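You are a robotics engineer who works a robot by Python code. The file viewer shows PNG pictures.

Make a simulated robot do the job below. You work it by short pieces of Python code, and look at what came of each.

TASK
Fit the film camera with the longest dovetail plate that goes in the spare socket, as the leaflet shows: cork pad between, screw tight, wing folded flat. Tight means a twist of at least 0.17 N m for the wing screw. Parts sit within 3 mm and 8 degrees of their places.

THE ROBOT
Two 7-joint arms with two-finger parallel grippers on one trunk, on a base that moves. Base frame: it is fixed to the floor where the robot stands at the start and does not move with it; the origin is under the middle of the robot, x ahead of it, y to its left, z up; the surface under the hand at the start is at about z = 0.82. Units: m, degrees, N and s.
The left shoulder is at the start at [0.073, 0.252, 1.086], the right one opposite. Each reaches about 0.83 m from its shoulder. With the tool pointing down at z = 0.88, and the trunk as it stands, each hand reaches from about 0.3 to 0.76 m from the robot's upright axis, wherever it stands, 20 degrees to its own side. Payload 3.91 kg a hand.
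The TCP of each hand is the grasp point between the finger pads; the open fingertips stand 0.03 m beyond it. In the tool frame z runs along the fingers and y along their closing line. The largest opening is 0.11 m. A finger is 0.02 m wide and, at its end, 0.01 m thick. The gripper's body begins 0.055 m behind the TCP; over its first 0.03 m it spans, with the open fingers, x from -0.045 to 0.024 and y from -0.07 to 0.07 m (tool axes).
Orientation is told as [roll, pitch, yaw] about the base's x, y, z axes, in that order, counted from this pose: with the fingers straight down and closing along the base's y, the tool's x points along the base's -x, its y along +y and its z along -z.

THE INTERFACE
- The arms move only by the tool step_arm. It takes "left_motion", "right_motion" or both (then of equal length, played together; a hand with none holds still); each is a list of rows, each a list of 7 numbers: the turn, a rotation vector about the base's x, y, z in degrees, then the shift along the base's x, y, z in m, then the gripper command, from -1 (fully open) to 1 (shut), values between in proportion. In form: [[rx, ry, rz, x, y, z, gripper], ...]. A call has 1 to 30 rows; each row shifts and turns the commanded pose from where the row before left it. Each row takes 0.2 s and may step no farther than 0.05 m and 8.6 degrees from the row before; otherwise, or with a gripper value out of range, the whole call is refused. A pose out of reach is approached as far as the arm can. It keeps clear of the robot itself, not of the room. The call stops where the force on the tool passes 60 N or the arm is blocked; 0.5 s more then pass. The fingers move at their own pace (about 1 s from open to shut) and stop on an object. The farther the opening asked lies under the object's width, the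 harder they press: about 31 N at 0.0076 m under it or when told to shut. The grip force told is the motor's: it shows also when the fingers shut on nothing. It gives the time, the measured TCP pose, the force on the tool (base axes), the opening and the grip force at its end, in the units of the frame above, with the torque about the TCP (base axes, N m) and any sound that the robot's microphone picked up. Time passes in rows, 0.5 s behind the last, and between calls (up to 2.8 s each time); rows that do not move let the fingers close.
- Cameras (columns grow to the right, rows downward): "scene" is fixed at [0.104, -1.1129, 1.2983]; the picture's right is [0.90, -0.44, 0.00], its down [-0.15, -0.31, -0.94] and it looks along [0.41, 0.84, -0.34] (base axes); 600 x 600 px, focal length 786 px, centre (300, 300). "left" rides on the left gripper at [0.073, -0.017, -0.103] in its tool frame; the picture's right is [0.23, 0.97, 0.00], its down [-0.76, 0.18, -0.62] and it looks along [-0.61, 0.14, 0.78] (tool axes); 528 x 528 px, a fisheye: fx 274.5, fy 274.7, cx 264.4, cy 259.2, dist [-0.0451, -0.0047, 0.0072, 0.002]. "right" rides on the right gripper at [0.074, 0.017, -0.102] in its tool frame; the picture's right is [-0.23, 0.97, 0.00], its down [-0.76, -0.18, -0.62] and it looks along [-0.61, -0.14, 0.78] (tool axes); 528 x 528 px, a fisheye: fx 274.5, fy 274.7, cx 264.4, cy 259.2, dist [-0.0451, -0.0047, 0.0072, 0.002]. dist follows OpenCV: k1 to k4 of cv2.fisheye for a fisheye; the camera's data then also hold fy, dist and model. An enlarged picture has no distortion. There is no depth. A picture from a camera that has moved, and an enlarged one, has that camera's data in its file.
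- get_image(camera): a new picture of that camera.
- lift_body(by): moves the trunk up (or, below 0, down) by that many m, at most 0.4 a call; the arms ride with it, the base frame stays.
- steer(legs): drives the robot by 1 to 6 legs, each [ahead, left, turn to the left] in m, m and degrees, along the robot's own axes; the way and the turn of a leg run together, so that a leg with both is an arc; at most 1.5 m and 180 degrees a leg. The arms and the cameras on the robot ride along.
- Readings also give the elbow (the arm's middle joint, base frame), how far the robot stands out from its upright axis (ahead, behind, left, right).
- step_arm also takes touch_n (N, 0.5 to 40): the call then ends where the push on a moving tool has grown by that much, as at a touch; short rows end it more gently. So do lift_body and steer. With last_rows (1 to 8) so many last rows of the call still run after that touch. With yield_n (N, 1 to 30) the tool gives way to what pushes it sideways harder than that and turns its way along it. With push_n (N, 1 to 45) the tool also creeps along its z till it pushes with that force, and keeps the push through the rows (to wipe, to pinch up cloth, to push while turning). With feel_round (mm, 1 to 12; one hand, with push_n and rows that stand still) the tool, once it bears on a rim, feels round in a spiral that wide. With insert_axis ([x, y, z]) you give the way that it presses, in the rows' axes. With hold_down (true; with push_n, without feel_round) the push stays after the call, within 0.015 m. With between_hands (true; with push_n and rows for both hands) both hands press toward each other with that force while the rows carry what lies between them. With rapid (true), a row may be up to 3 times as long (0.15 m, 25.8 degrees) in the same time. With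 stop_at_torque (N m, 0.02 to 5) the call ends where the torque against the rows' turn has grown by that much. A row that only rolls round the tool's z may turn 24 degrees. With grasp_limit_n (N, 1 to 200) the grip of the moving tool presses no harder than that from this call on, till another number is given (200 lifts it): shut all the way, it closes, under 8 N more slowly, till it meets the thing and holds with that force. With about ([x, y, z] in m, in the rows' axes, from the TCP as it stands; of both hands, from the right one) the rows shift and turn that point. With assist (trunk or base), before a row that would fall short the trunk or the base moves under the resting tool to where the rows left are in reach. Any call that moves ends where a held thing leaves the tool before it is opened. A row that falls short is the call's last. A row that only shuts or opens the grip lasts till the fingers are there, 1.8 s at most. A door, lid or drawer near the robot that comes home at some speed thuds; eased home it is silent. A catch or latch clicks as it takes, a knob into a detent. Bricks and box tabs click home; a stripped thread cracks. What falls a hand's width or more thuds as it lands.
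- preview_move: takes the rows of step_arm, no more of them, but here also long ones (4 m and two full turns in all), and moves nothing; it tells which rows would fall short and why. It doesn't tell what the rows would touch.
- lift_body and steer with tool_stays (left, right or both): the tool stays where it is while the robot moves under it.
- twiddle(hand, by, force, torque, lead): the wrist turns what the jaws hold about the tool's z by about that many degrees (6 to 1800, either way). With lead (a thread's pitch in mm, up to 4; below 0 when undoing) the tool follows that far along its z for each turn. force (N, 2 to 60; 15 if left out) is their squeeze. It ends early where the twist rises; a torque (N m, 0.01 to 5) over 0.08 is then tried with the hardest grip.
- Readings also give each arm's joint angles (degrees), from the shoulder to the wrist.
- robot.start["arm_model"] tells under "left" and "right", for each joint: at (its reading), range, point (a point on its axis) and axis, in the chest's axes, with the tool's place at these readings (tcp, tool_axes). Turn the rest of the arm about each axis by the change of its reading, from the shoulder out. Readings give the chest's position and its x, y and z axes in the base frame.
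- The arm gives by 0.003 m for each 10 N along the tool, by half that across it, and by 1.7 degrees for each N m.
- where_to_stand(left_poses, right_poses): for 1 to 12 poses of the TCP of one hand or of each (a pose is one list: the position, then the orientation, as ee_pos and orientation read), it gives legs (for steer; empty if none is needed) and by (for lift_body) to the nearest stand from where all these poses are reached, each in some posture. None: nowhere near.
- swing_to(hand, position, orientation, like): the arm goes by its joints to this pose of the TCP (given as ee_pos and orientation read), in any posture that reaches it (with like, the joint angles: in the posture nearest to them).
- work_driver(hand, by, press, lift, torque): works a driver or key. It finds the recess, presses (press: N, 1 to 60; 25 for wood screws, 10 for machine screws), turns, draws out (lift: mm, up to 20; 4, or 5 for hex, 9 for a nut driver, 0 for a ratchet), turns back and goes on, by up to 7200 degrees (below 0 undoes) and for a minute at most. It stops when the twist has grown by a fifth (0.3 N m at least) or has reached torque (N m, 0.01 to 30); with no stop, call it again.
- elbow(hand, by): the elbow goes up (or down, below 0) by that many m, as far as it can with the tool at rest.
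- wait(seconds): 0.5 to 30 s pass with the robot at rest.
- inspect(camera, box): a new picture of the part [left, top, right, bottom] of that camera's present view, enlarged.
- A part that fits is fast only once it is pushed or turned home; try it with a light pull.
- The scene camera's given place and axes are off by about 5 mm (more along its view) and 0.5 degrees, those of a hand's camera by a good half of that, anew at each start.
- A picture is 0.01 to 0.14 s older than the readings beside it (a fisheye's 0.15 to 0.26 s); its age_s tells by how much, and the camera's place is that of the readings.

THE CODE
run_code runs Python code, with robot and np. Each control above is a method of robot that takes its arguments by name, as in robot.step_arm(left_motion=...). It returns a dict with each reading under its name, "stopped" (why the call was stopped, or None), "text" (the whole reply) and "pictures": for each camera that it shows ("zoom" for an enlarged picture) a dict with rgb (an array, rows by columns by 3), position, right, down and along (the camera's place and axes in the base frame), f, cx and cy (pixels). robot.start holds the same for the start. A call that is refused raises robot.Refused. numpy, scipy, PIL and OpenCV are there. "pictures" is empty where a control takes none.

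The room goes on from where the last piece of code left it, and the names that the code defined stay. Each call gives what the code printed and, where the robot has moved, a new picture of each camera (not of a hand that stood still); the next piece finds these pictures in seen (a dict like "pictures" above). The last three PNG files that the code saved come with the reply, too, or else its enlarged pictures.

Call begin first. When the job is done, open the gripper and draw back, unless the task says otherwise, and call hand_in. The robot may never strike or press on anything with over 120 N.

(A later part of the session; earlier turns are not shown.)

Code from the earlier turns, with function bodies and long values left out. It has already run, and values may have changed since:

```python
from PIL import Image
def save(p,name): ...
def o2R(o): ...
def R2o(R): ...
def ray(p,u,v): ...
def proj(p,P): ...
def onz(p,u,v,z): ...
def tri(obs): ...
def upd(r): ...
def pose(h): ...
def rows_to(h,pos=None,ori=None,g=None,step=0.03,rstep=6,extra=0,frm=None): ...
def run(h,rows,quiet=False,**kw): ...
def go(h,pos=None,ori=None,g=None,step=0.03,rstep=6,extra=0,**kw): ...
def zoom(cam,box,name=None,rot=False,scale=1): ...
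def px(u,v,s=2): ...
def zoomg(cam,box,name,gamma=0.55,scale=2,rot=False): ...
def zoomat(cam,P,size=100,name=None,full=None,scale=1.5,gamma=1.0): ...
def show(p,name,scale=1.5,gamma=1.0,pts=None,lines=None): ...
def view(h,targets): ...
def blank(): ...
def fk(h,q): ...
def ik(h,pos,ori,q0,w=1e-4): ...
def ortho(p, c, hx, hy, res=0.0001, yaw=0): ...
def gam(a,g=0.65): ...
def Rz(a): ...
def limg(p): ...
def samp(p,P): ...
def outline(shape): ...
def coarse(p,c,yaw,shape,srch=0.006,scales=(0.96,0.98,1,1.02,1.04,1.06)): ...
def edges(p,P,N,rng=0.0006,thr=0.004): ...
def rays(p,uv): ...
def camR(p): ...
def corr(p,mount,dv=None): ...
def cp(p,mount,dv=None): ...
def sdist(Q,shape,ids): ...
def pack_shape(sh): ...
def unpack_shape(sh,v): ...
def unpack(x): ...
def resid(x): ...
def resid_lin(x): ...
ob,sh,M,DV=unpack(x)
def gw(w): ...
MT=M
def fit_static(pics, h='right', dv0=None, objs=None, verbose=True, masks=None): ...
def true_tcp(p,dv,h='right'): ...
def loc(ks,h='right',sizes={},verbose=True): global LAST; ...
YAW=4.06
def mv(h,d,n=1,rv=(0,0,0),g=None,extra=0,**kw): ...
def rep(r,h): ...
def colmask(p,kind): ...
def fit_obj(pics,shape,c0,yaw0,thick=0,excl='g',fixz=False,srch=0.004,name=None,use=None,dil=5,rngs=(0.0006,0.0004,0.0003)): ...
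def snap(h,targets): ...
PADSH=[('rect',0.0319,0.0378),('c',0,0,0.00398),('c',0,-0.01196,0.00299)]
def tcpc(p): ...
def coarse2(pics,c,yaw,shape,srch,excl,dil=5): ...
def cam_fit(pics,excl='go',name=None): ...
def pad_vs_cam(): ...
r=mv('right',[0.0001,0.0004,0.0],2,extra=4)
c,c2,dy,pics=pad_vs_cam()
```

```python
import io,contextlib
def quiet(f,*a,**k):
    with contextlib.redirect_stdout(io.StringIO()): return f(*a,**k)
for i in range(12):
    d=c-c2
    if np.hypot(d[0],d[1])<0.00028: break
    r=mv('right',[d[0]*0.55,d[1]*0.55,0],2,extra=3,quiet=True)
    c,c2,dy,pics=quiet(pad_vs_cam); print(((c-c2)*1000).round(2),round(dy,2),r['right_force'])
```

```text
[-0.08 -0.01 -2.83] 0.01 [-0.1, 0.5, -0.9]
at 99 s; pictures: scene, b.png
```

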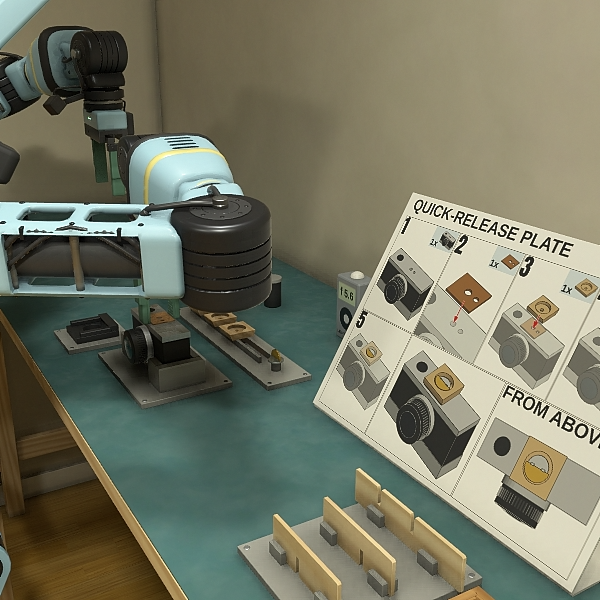

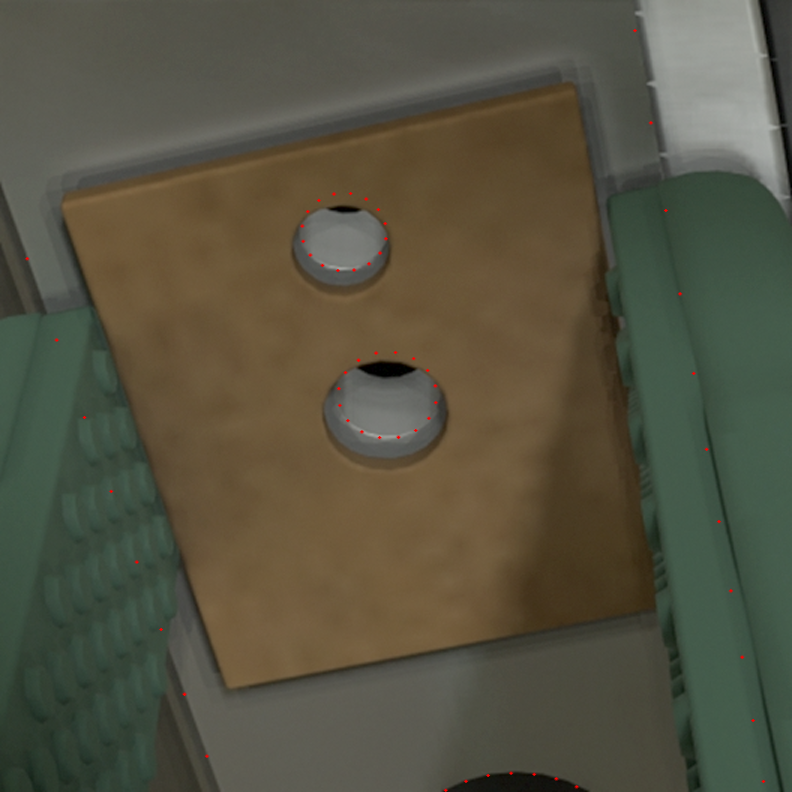

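```python
r=run('right',[[0]*6+[gw(0.038)]]*5)
r=mv('right',[0,0,0.03],6,extra=1)
def pad_check(name='b.png'):
    upd(robot.wait(seconds=0.5)); cc=ob['cam'][:3]
    pics=snap('right',[(cc,90),(cc+Rz(YAW)@[0,-0.038,0],130),(cc+Rz(YAW)@[0,0.04,0],100)])
    c,y=cam_fit(pics[1:]+pics[:1])
    c2,y2=fit_obj(pics[:1],PADSH,c+[0,0,0.0017],YAW,thick=0.0017,dil=2,srch=0.002,fixz=True)
    show(pics[0],name,1.5,0.7,pts=outline(sh['cam'])[0]@Rz(y).T+c)
    print('cam-pad',((c-c2)*1000).round(2),'dyaw',round(y-y2,2))
pad_check()
```

```text
t 100.4 stop None pos [0.3819, -0.1113, 0.9294] ori [0.2, -0.1, 94.0] F [0.5, -0.4, -0.9] T [0.0, 0.0, 0.0] open 0.0376 gf 0.1
t 102.0 stop None pos [0.3813, -0.1133, 0.9596] ori [0.2, 0.0, 94.0] F [0.5, -0.3, 0.3] T [-0.02, 0.03, -0.01] open 0.0376 gf 0.0
  fit [0.38022, -0.10977, 0.89957] 4.04 n 99 inl 88 med 0.07
  fit [0.38049, -0.10968, 0.90127] 4.07 n 90 inl 74 med 0.045
cam-pad [-0.27 -0.09 -1.7 ] dyaw -0.04
at 102 s; pictures: scene, right, b.png
```

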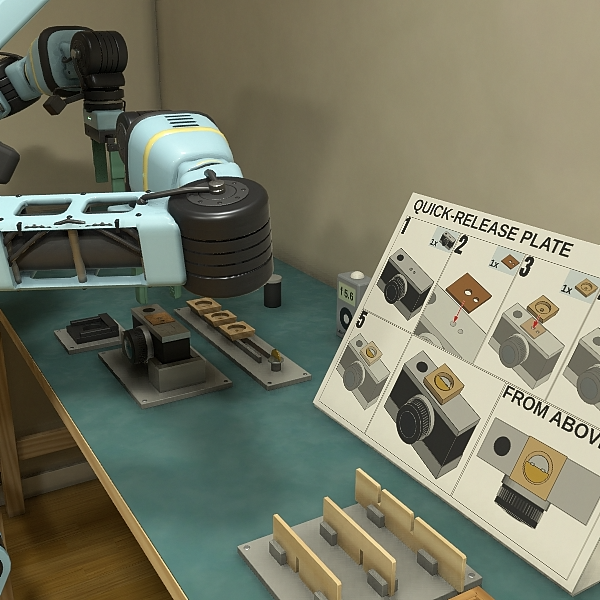

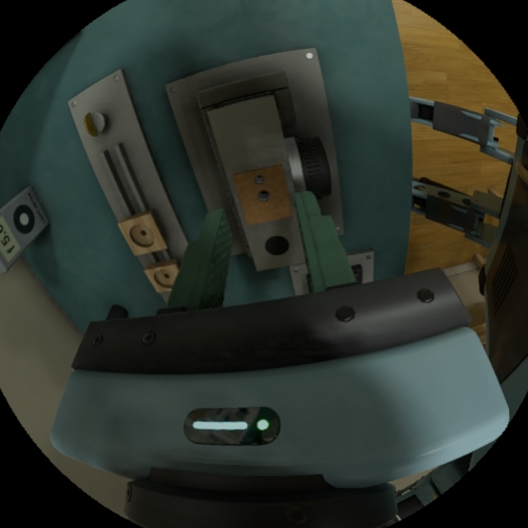

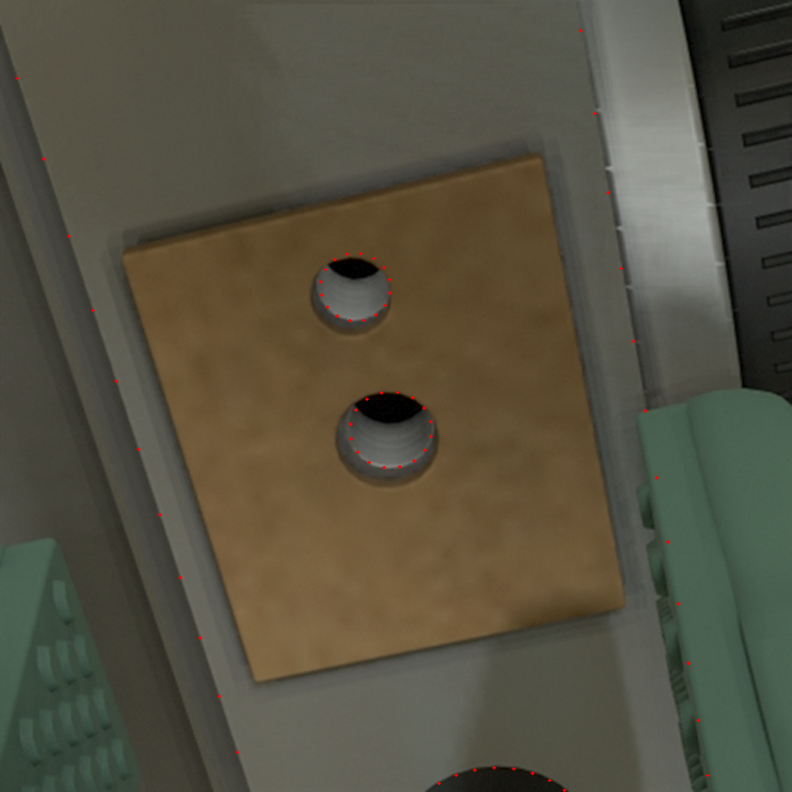

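```python
r=go('right',[0.46,-0.085,0.975],[0,0,YAW],g=gw(0.052))
r=go('right',[ob['p1'][0],ob['p1'][1],0.90],[0,0,YAW],step=0.02,extra=1)
PLSH=[('rect',0.04185,0.04185),('c',0,0,0.01436)]
def plate_look(c0,name='a.png',srch=0.004):
    upd(robot.wait(seconds=0.5))
    pics=snap('right',[(c0,110)])
    cc=coarse2(pics,c0,YAW,PLSH,srch,'g')
    c,y=fit_obj(pics,PLSH,cc,YAW,srch=0,name=name,dil=3)
    P,R=tcpc(pics[0]); print('plate-TCP',((c-P)*1000).round(2),'dyaw',round(y-R2o(R)[2],2),'ori',R2o(R).round(2))
    return c,y,P,R
c,y,P,R=plate_look(ob['p1'][:3])
```

```text
t 105.8 stop None pos [0.4597, -0.0849, 0.9758] ori [-0.3, 0.3, 3.4] F [0.0, -0.3, 0.8] T [0.0, -0.06, 0.03] open 0.0524 gf 0.1
t 107.2 stop None pos [0.5109, -0.0656, 0.8982] ori [0.0, -0.2, 4.1] F [-0.1, 0.0, 0.4] T [0.0, 0.01, 0.0] open 0.0524 gf 0.0
  fit [0.51304, -0.06632, 0.84793] 3.94 n 92 inl 91 med 0.022
plate-TCP [  1.4   -0.73 -50.78] dyaw -0.11 ori [-0.12 -0.38  4.05]
at 108 s; pictures: scene, right, a.png
```

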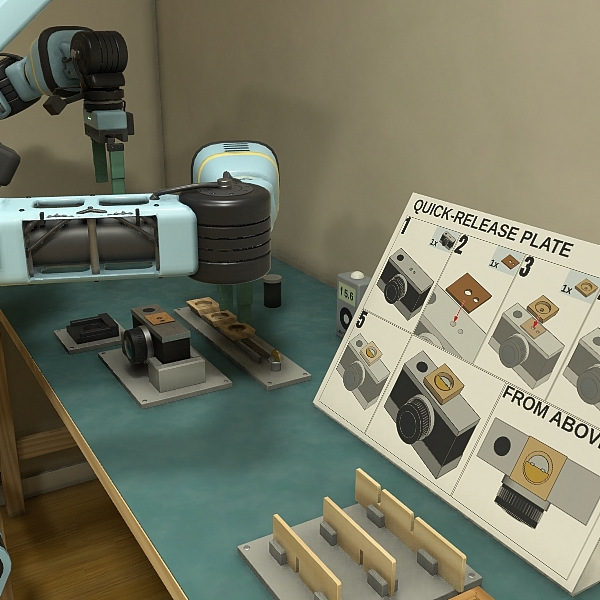

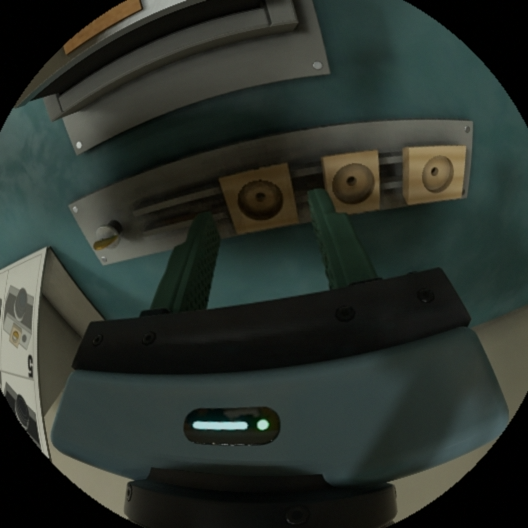

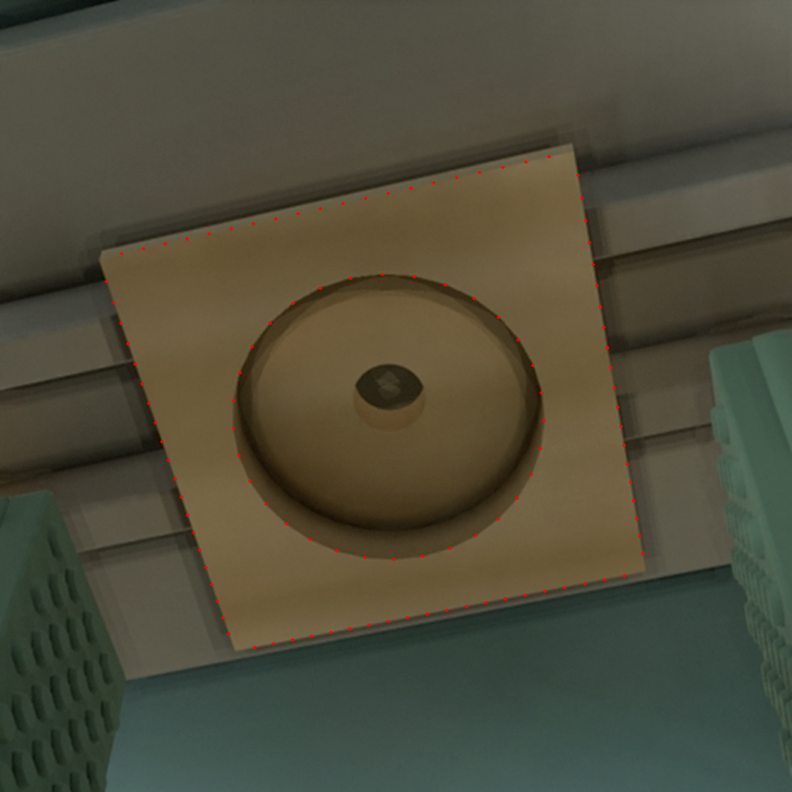

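```python
r=mv('right',[0.0014,-0.0014,-0.017],5,rv=(0,0.2,0),extra=1)
c,y,P,R=plate_look(ob['p1'][:3]); d=c-P
r=mv('right',[d[0],d[1]-0.0007,d[2]+0.0238],6,extra=1,touch_n=4)
c,y,P,R=plate_look(ob['p1'][:3])
```

```text
t 109.1 stop None pos [0.5129, -0.0658, 0.8811] ori [-0.1, -0.4, 4.2] F [0.2, 0.0, 0.3] T [0.0, -0.01, -0.02] open 0.0524 gf 0.0
  fit [0.51246, -0.06662, 0.84787] 3.97 n 86 inl 85 med 0.02
plate-TCP [ -0.36   0.6  -32.92] dyaw -0.07 ori [-0.01 -0.32  4.04]
t 111.5 stop None pos [0.512, -0.0673, 0.8722] ori [0.1, -0.1, 4.5] F [0.3, 0.8, -0.1] T [-0.02, 0.01, 0.04] open 0.0524 gf 0.1
  fit [0.51294, -0.06492, 0.84911] 4.02 n 92 inl 91 med 0.022
plate-TCP [  0.64   1.16 -24.28] dyaw -0.45 ori [ 0.11 -0.1   4.46]
at 112 s; pictures: scene, right, a.png
```

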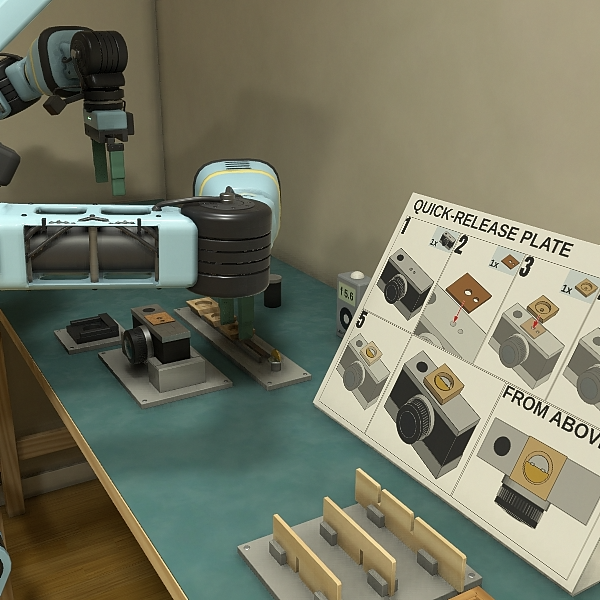

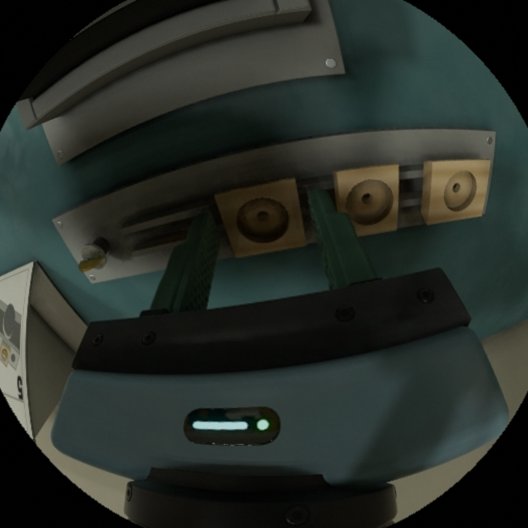

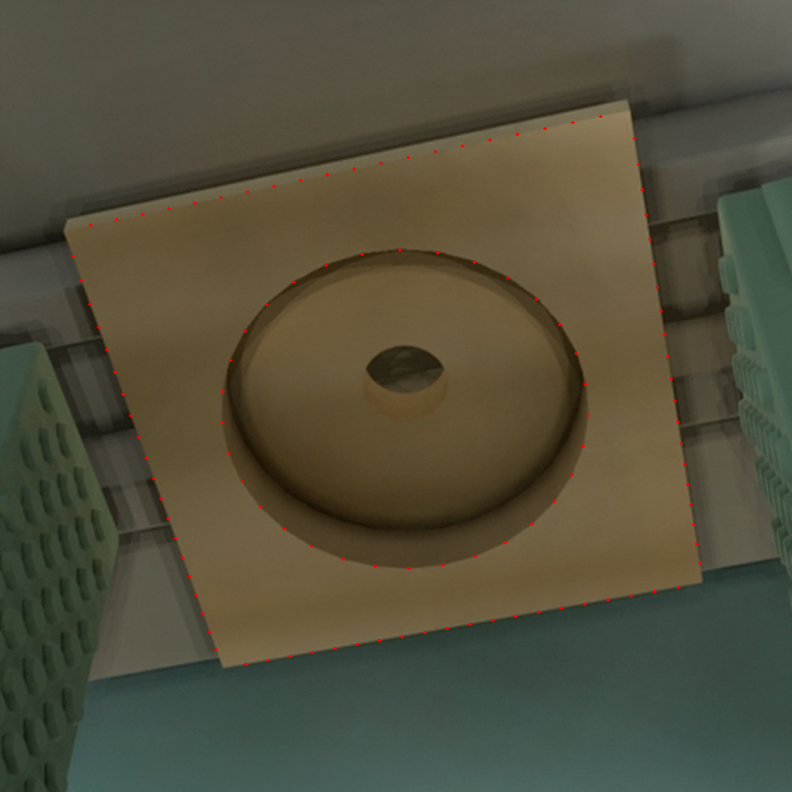

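```python
r=mv('right',[0,0,-0.0008],1,rv=(0,0,-0.3),extra=1)
r=mv('right',[0,0,0],1,g=1,extra=7,grasp_limit_n=15)
c,y,P,R=plate_look(ob['p1'][:3]); PLT=R.T@(c-P); print('plate in tool',PLT*1000)
r=mv('right',[0,0,0.016],6)
r=mv('right',[0,0,0.11],6)
r=go('right',[0.43,-0.11,1.01],[0,0,YAW],step=0.015,extra=1)
P,R=pose('right'); c,y,P,R=plate_look(P+R@PLT); print('plate in tool',R.T@(c-P)*1000)
zoomat('scene',c,70,'c.png',scale=1.2,gamma=0.7)
rows=rows_to('left',[0.42,0.10,0.93],[-75,0,0])
print(robot.preview_move(left_motion=rows)['text'])
```

```text
t 112.5 stop None pos [0.5117, -0.067, 0.8716] ori [0.1, -0.2, 4.0] F [0.3, -0.2, 0.6] T [0.02, 0.01, -0.04] open 0.0524 gf 0.1
t 114.9 stop None pos [0.5118, -0.0669, 0.8715] ori [0.1, -0.2, 4.0] F [0.5, 0.1, -0.4] T [0.01, 0.02, 0.0] open 0.0415 gf 15.8
  fit [0.51315, -0.06663, 0.84678] 4.02 n 54 inl 43 med 0.02
plate-TCP [ -0.09   0.74 -23.57] dyaw 0.03 ori [ 0.11 -0.23  3.99]
plate in tool [ 0.1289  0.6963 23.5686]
t 117.0 stop None pos [0.5126, -0.0661, 0.888] ori [0.1, -0.2, 4.0] F [-0.2, 0.9, 0.2] T [-0.01, -0.01, 0.0] open 0.0415 gf 15.1
t 118.7 stop None pos [0.5112, -0.0692, 0.998] ori [0.1, -0.2, 4.0] F [0.1, -0.3, -0.1] T [0.02, 0.01, -0.01] open 0.0415 gf 15.2
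t 120.6 stop None pos [0.4325, -0.1095, 1.0088] ori [-0.1, 0.5, 4.0] F [-0.6, -0.6, 1.2] T [0.03, 0.0, 0.0] open 0.0415 gf 14.6
  fit [0.43234, -0.10712, 0.98495] 3.95 n 50 inl 45 med 0.05
plate-TCP [  0.43   0.76 -23.44] dyaw 0.01 ori [-0.04  0.4   3.95]
plate in tool [-0.6455  0.7472 23.4353]
every row is in reach
at 121 s; pictures: scene, right, a.png, c.png
```

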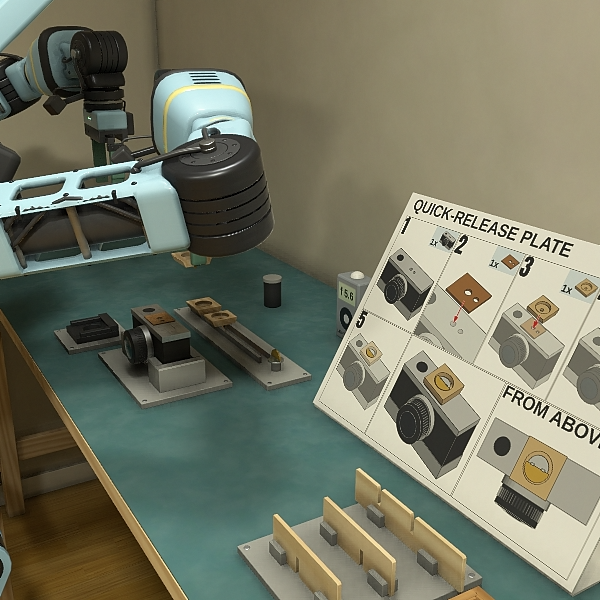

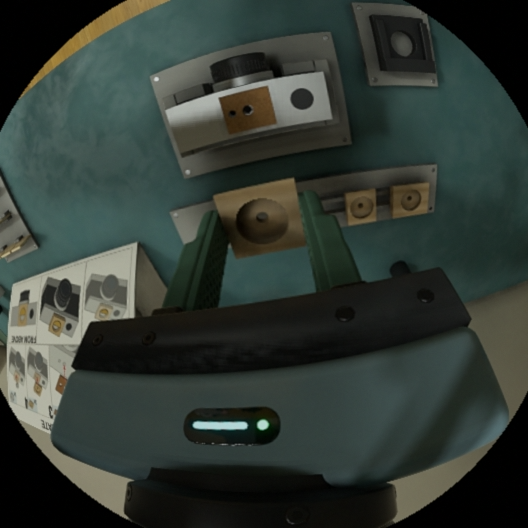

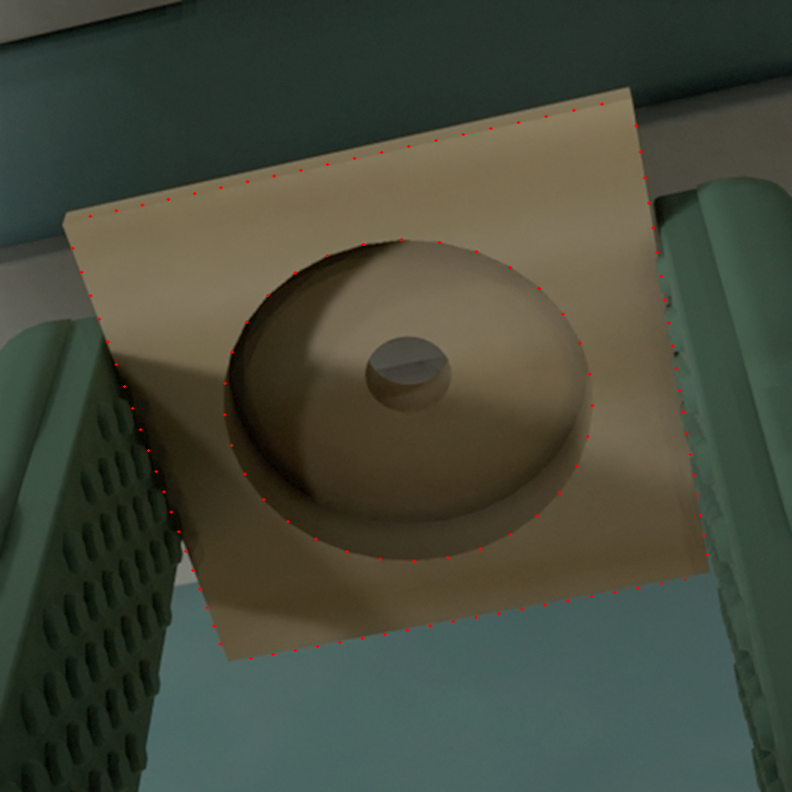

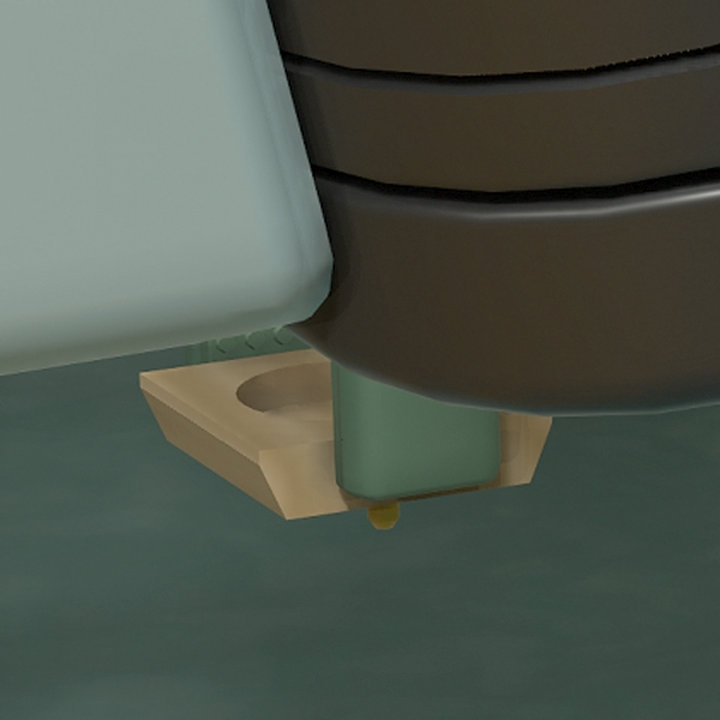

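```python
r=go('left',[0.39,0.14,1.0],[-75,0,0],g=0.95); print(r['left_joint angles'],r['left_elbow'])
r=go('left',[0.385,0.05,0.945],[-75,0,0],step=0.015,extra=1,touch_n=8); print(r['left_joint angles'],r['left_elbow'])
P,R=pose('right')
zoomat('left',P+R@PLT,100,'a.png',gamma=0.7);zoomat('left',ob['cam'][:3],90,'b.png',gamma=0.7);
```

```text
t 124.0 stop None pos [0.389, 0.1418, 0.9983] ori [-75.0, 0.2, 0.1] F [-0.6, 0.0, 0.1] T [0.03, 0.03, -0.01] open 0.0035 gf 0.0
[100.8, 73.2, -74.6, 130.0, -33.2, 37.1, -157.9] [0.1936, 0.5631, 1.0475]
t 128.8 stop None pos [0.3853, 0.0494, 0.9478] ori [-74.9, 0.2, 0.1] F [-0.4, -0.7, 0.2] T [0.0, -0.03, -0.05] open 0.0035 gf 0.0
[104.0, 57.5, -88.8, 130.0, -49.5, 20.1, -148.6] [0.2706, 0.5174, 1.0266]
at 129 s; pictures: scene, left, a.png, b.png
```

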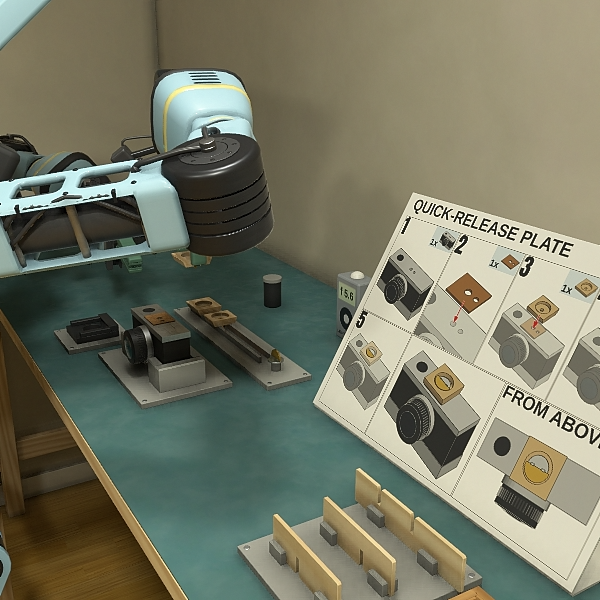

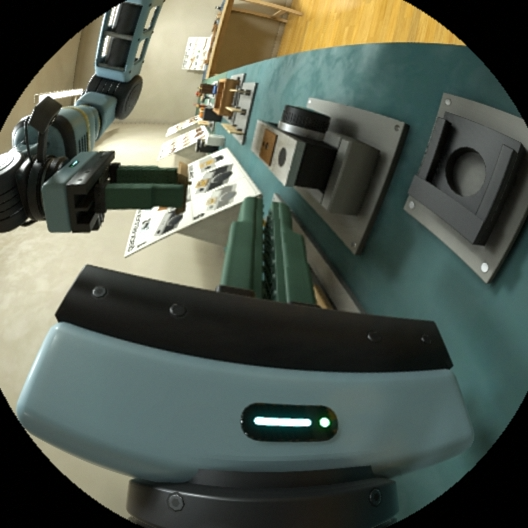

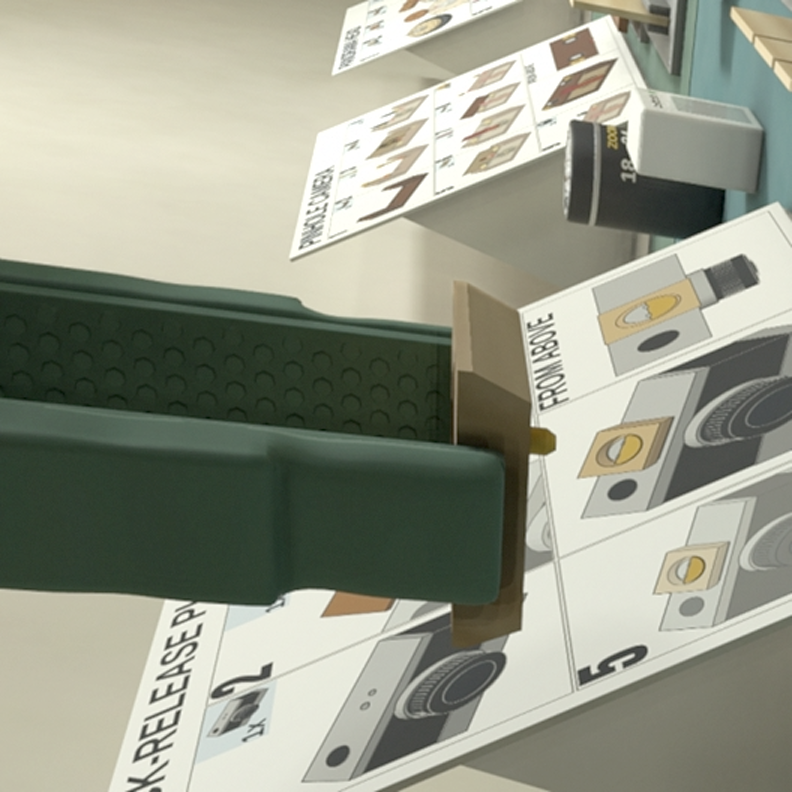

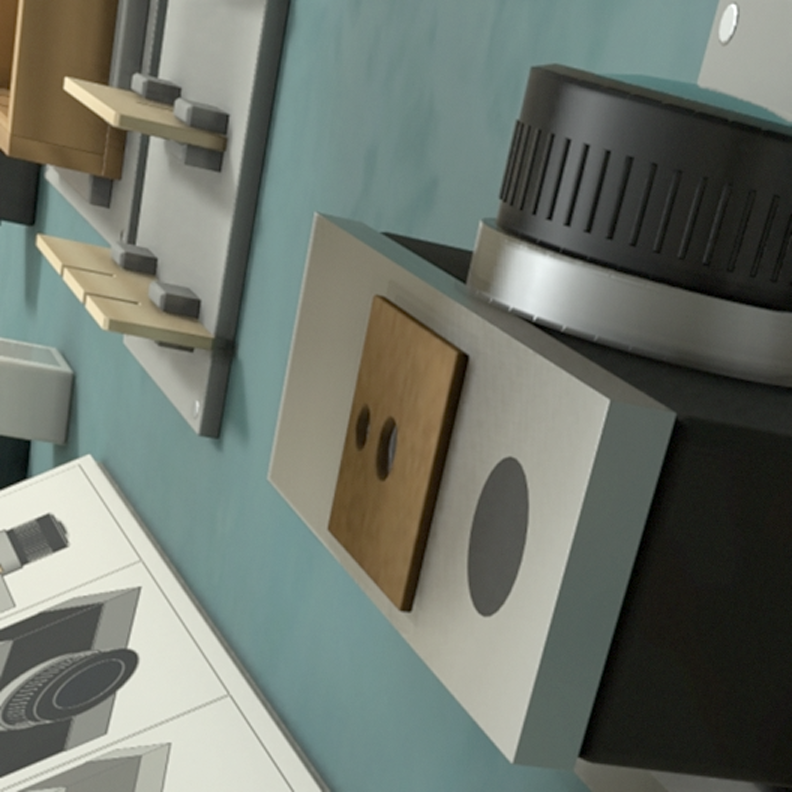

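```python
def side(P,size=80,name='c.png',scale=1.4,gamma=0.75,pts=None):
    p=zoomat('left',np.array(P),size); q=cp(p,MT['left']); show(q,name,scale,gamma,pts=pts)
    Image.open(name).rotate(-90).save(name); return q
r=go('right',[ob['cam'][0],ob['cam'][1],0.985],[0,0,YAW],step=0.015)
r=go('right',[ob['cam'][0],ob['cam'][1]-0.0007,0.956],[0,0,YAW],step=0.008,extra=1)
def plate_vs_cam():
    upd(robot.wait(seconds=0.5)); P,R=pose('right'); cc=ob['cam'][:3]
    pics=snap('right',[(P+R@PLT,110),(cc+Rz(YAW)@[0,-0.042,0],100),(cc+Rz(YAW)@[0,0.045,0],100)])
    P,R=tcpc(pics[0])
    c,y=cam_fit(pics[1:]+pics[:1],excl='go',name='a.png')
    c2,y2=fit_obj(pics[:1],PLSH,P+R@PLT,R2o(R)[2],dil=2,srch=0,rngs=(0.0004,0.0003,0.0002))
    show(pics[0],'b.png',1.5,0.7,pts=np.r_[outline(sh['cam'])[0]@Rz(y).T+c,outline(PLSH)[0]@Rz(y2).T+c2])
    print('plate in tool',(R.T@(c2-P)*1000).round(2),' cam-plate',((c-c2)*1000).round(2),'dyaw',round(y-y2,2),'ori',R2o(R).round(2))
    return c,c2,y-y2,pics
PLT=np.array([-0.00065,0.00075,0.02344])
c,c2,dy,pics=plate_vs_cam()
side(ob['cam'][:3]+[0,0,0.012]);
```

```text
t 130.1 stop None pos [0.3799, -0.1103, 0.9873] ori [-0.1, 0.4, 4.1] F [0.2, -0.8, 0.3] T [0.01, 0.01, 0.02] open 0.0415 gf 15.4
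t 131.3 stop None pos [0.3806, -0.1108, 0.9556] ori [0.0, -0.3, 4.1] F [0.3, 0.5, 0.0] T [0.0, 0.02, 0.01] open 0.0415 gf 15.4
  fit [0.38025, -0.11056, 0.90034] 4.07 n 92 inl 88 med 0.034
  fit [0.38132, -0.1101, 0.93237] 4.12 n 88 inl 86 med 0.034
plate in tool [-0.66  0.74 23.52]  cam-plate [ -1.08  -0.46 -32.03] dyaw -0.05 ori [ 0.15 -0.27  4.04]
at 132 s; pictures: scene, right, a.png, b.png, c.png
```

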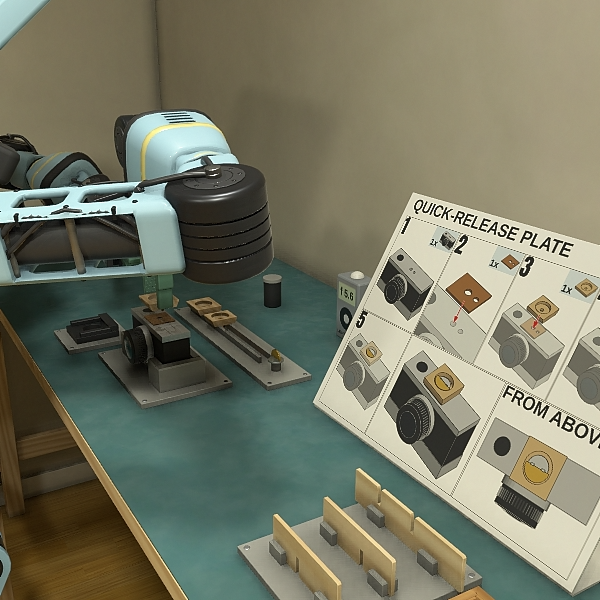

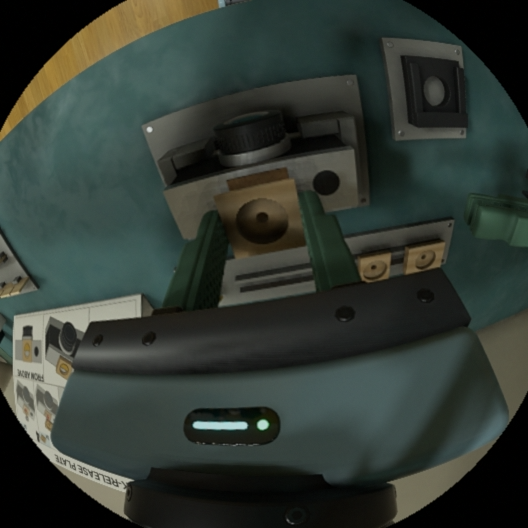

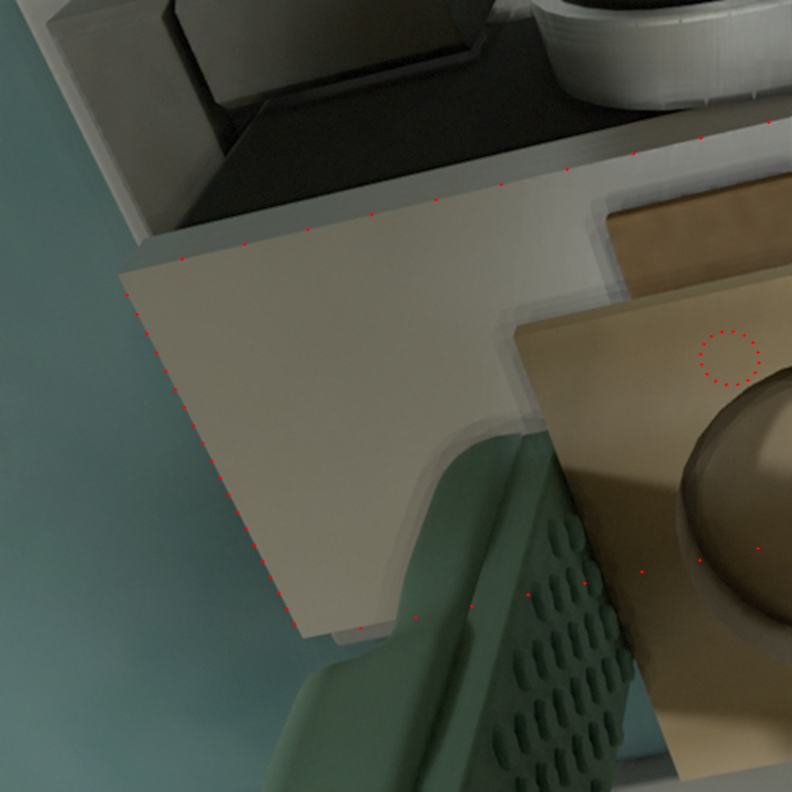

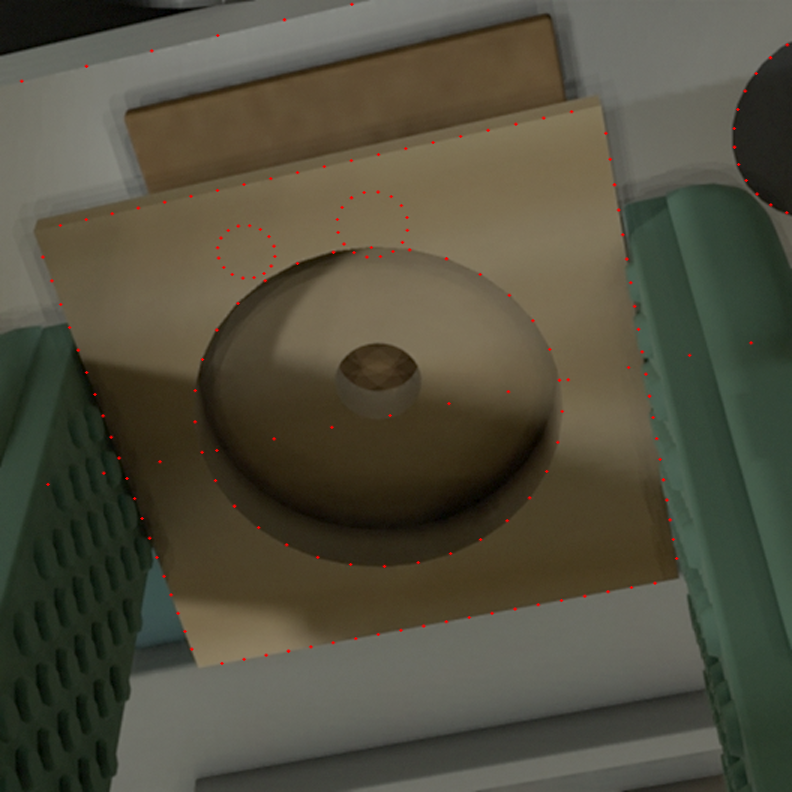

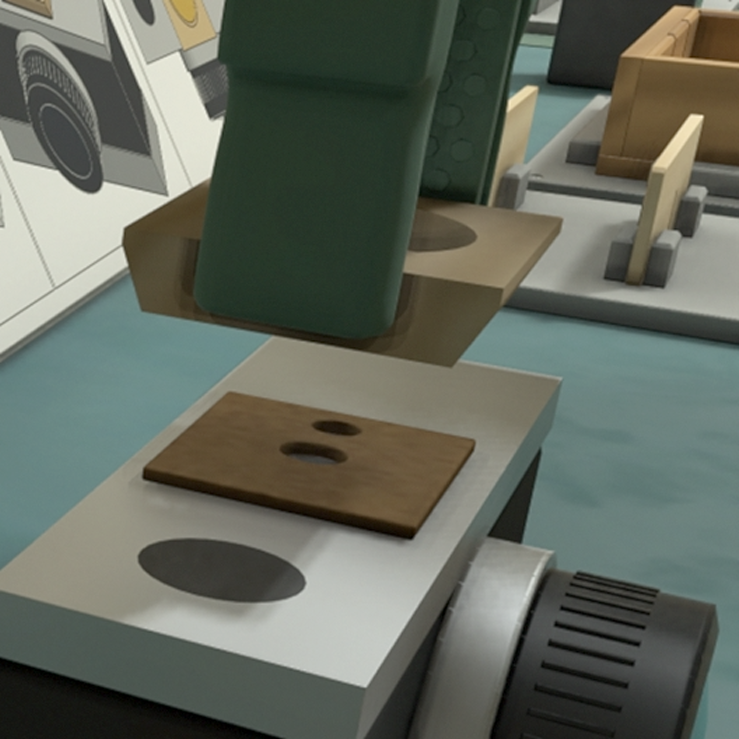

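```python
def servo(meas,zt,tol=0.00025,ztol=0.0007,n=12,gain=0.6,first=None):
    c,c2,dy,pics=first or quiet(meas)
    for i in range(n):
        d=c-c2; dz=d[2]+zt
        if np.hypot(d[0],d[1])<tol and abs(dz)<ztol: break
        k=np.where(np.abs([d[0],d[1],dz])>0.002,0.9,gain)
        m=np.array([d[0],d[1],dz])*k
        r=mv('right',m,max(2,int(np.ceil(np.linalg.norm(m)/0.002))),extra=3,quiet=True)
        c,c2,dy,pics=quiet(meas); print(((c-c2)*1000).round(2),round(dy,2),r['right_force'])
        if np.linalg.norm(r['right_force'])>3: break
    return c,c2,dy,pics
c,c2,dy,pics=servo(plate_vs_cam,0.020,first=(c,c2,dy,pics))
zoomat('scene',ob['cam'][:3]+[0,0,0.01],70,'a.png',scale=1.2,gamma=0.7)
side(ob['cam'][:3]+[0,0,0.008]);
```

```text
[ -0.55  -0.76 -20.72] -0.03 [-0.6, 0.5, -0.4]
[ -0.67  -0.92 -19.42] -0.06 [0.7, 0.2, -1.0]
[ -0.16   0.01 -20.41] -0.07 [-0.1, 0.0, -0.2]
at 137 s; pictures: scene, right, b.png, a.png, c.png
```

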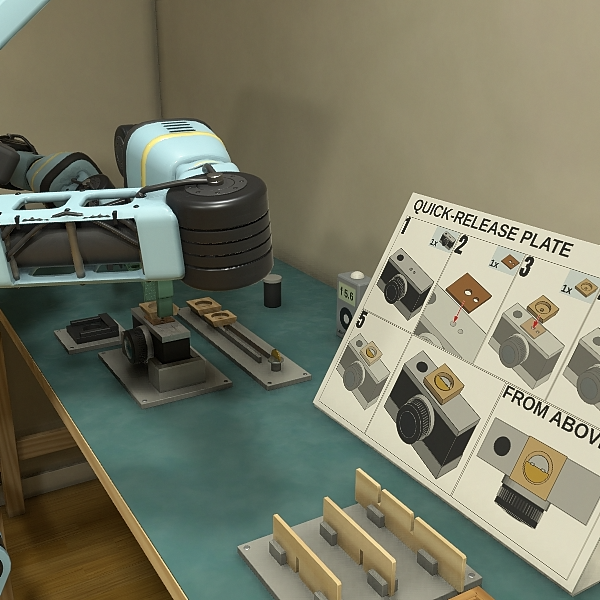

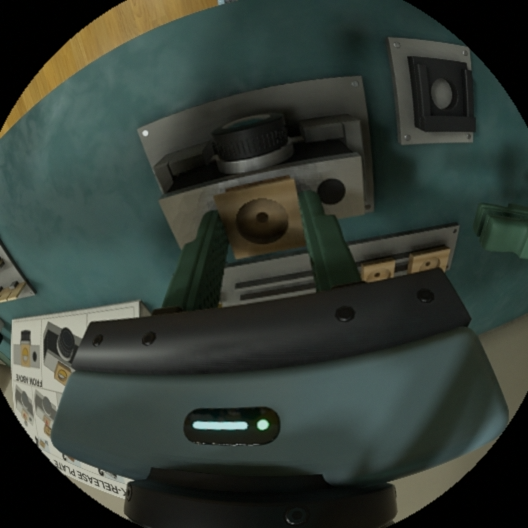

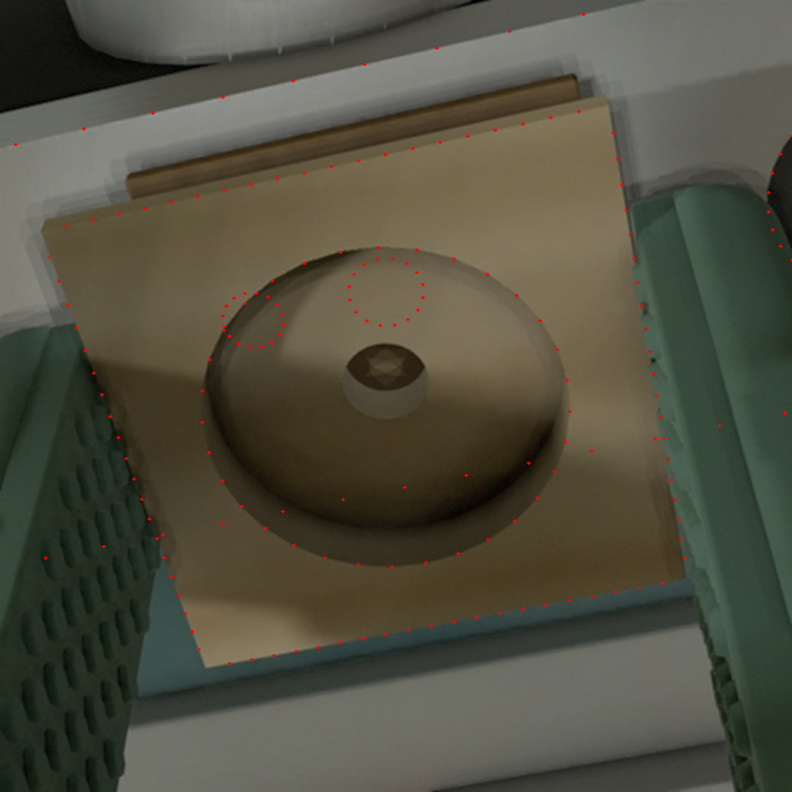

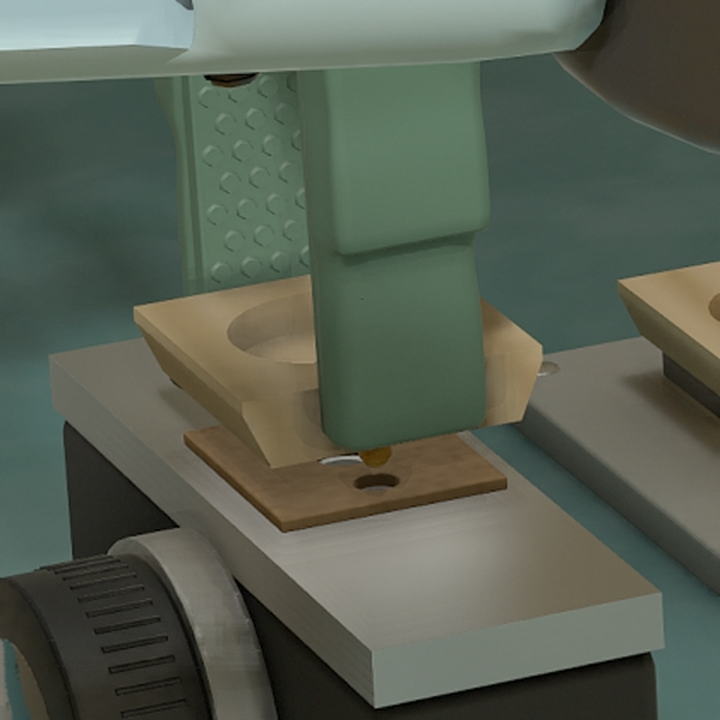

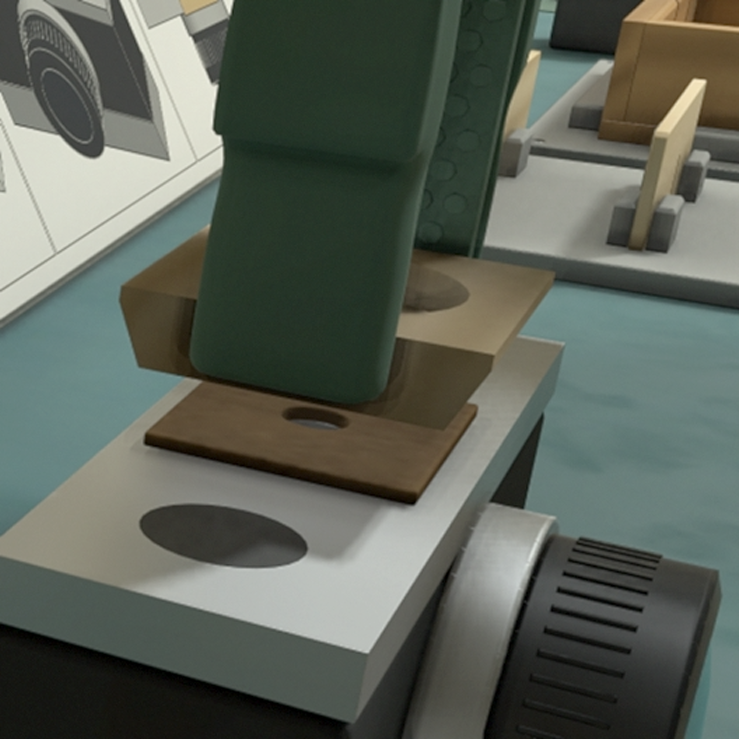

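```python
for i in range(3):
    d=c-c2
    r=mv('right',[d[0]*0.5,d[1]*0.5,-0.0023],5,extra=3,touch_n=3.5)
    c,c2,dy,pics=quiet(plate_vs_cam); print(((c-c2)*1000).round(2),round(dy,2))
    if r['stopped'] or np.linalg.norm(r['right_force'])>2.5: break
zoomat('scene',ob['cam'][:3]+[0,0,0.01],70,'a.png',scale=1.2,gamma=0.7)
side(ob['cam'][:3]+[0,0,0.008]);
```

```text
t 139.2 stop None pos [0.3803, -0.1112, 0.9418] ori [0.0, -0.3, 4.1] F [0.9, 1.1, -0.5] T [0.02, -0.02, -0.01] open 0.0415 gf 14.6
[ -1.05  -0.73 -17.85] -0.03
t 141.5 stop None pos [0.3789, -0.1133, 0.9372] ori [0.0, -0.3, 4.1] F [0.1, 0.1, -0.2] T [-0.01, -0.03, 0.01] open 0.0415 gf 15.3
[  0.12   0.98 -15.06] -0.05
t 143.8 stop None pos [0.3792, -0.1107, 0.9377] ori [0.0, -0.3, 4.1] F [1.2, -1.4, -0.2] T [-0.04, -0.05, 0.04] open 0.0415 gf 15.4
[  0.89  -0.77 -12.85] -0.07
at 144 s; pictures: scene, right, b.png, a.png, c.png
```

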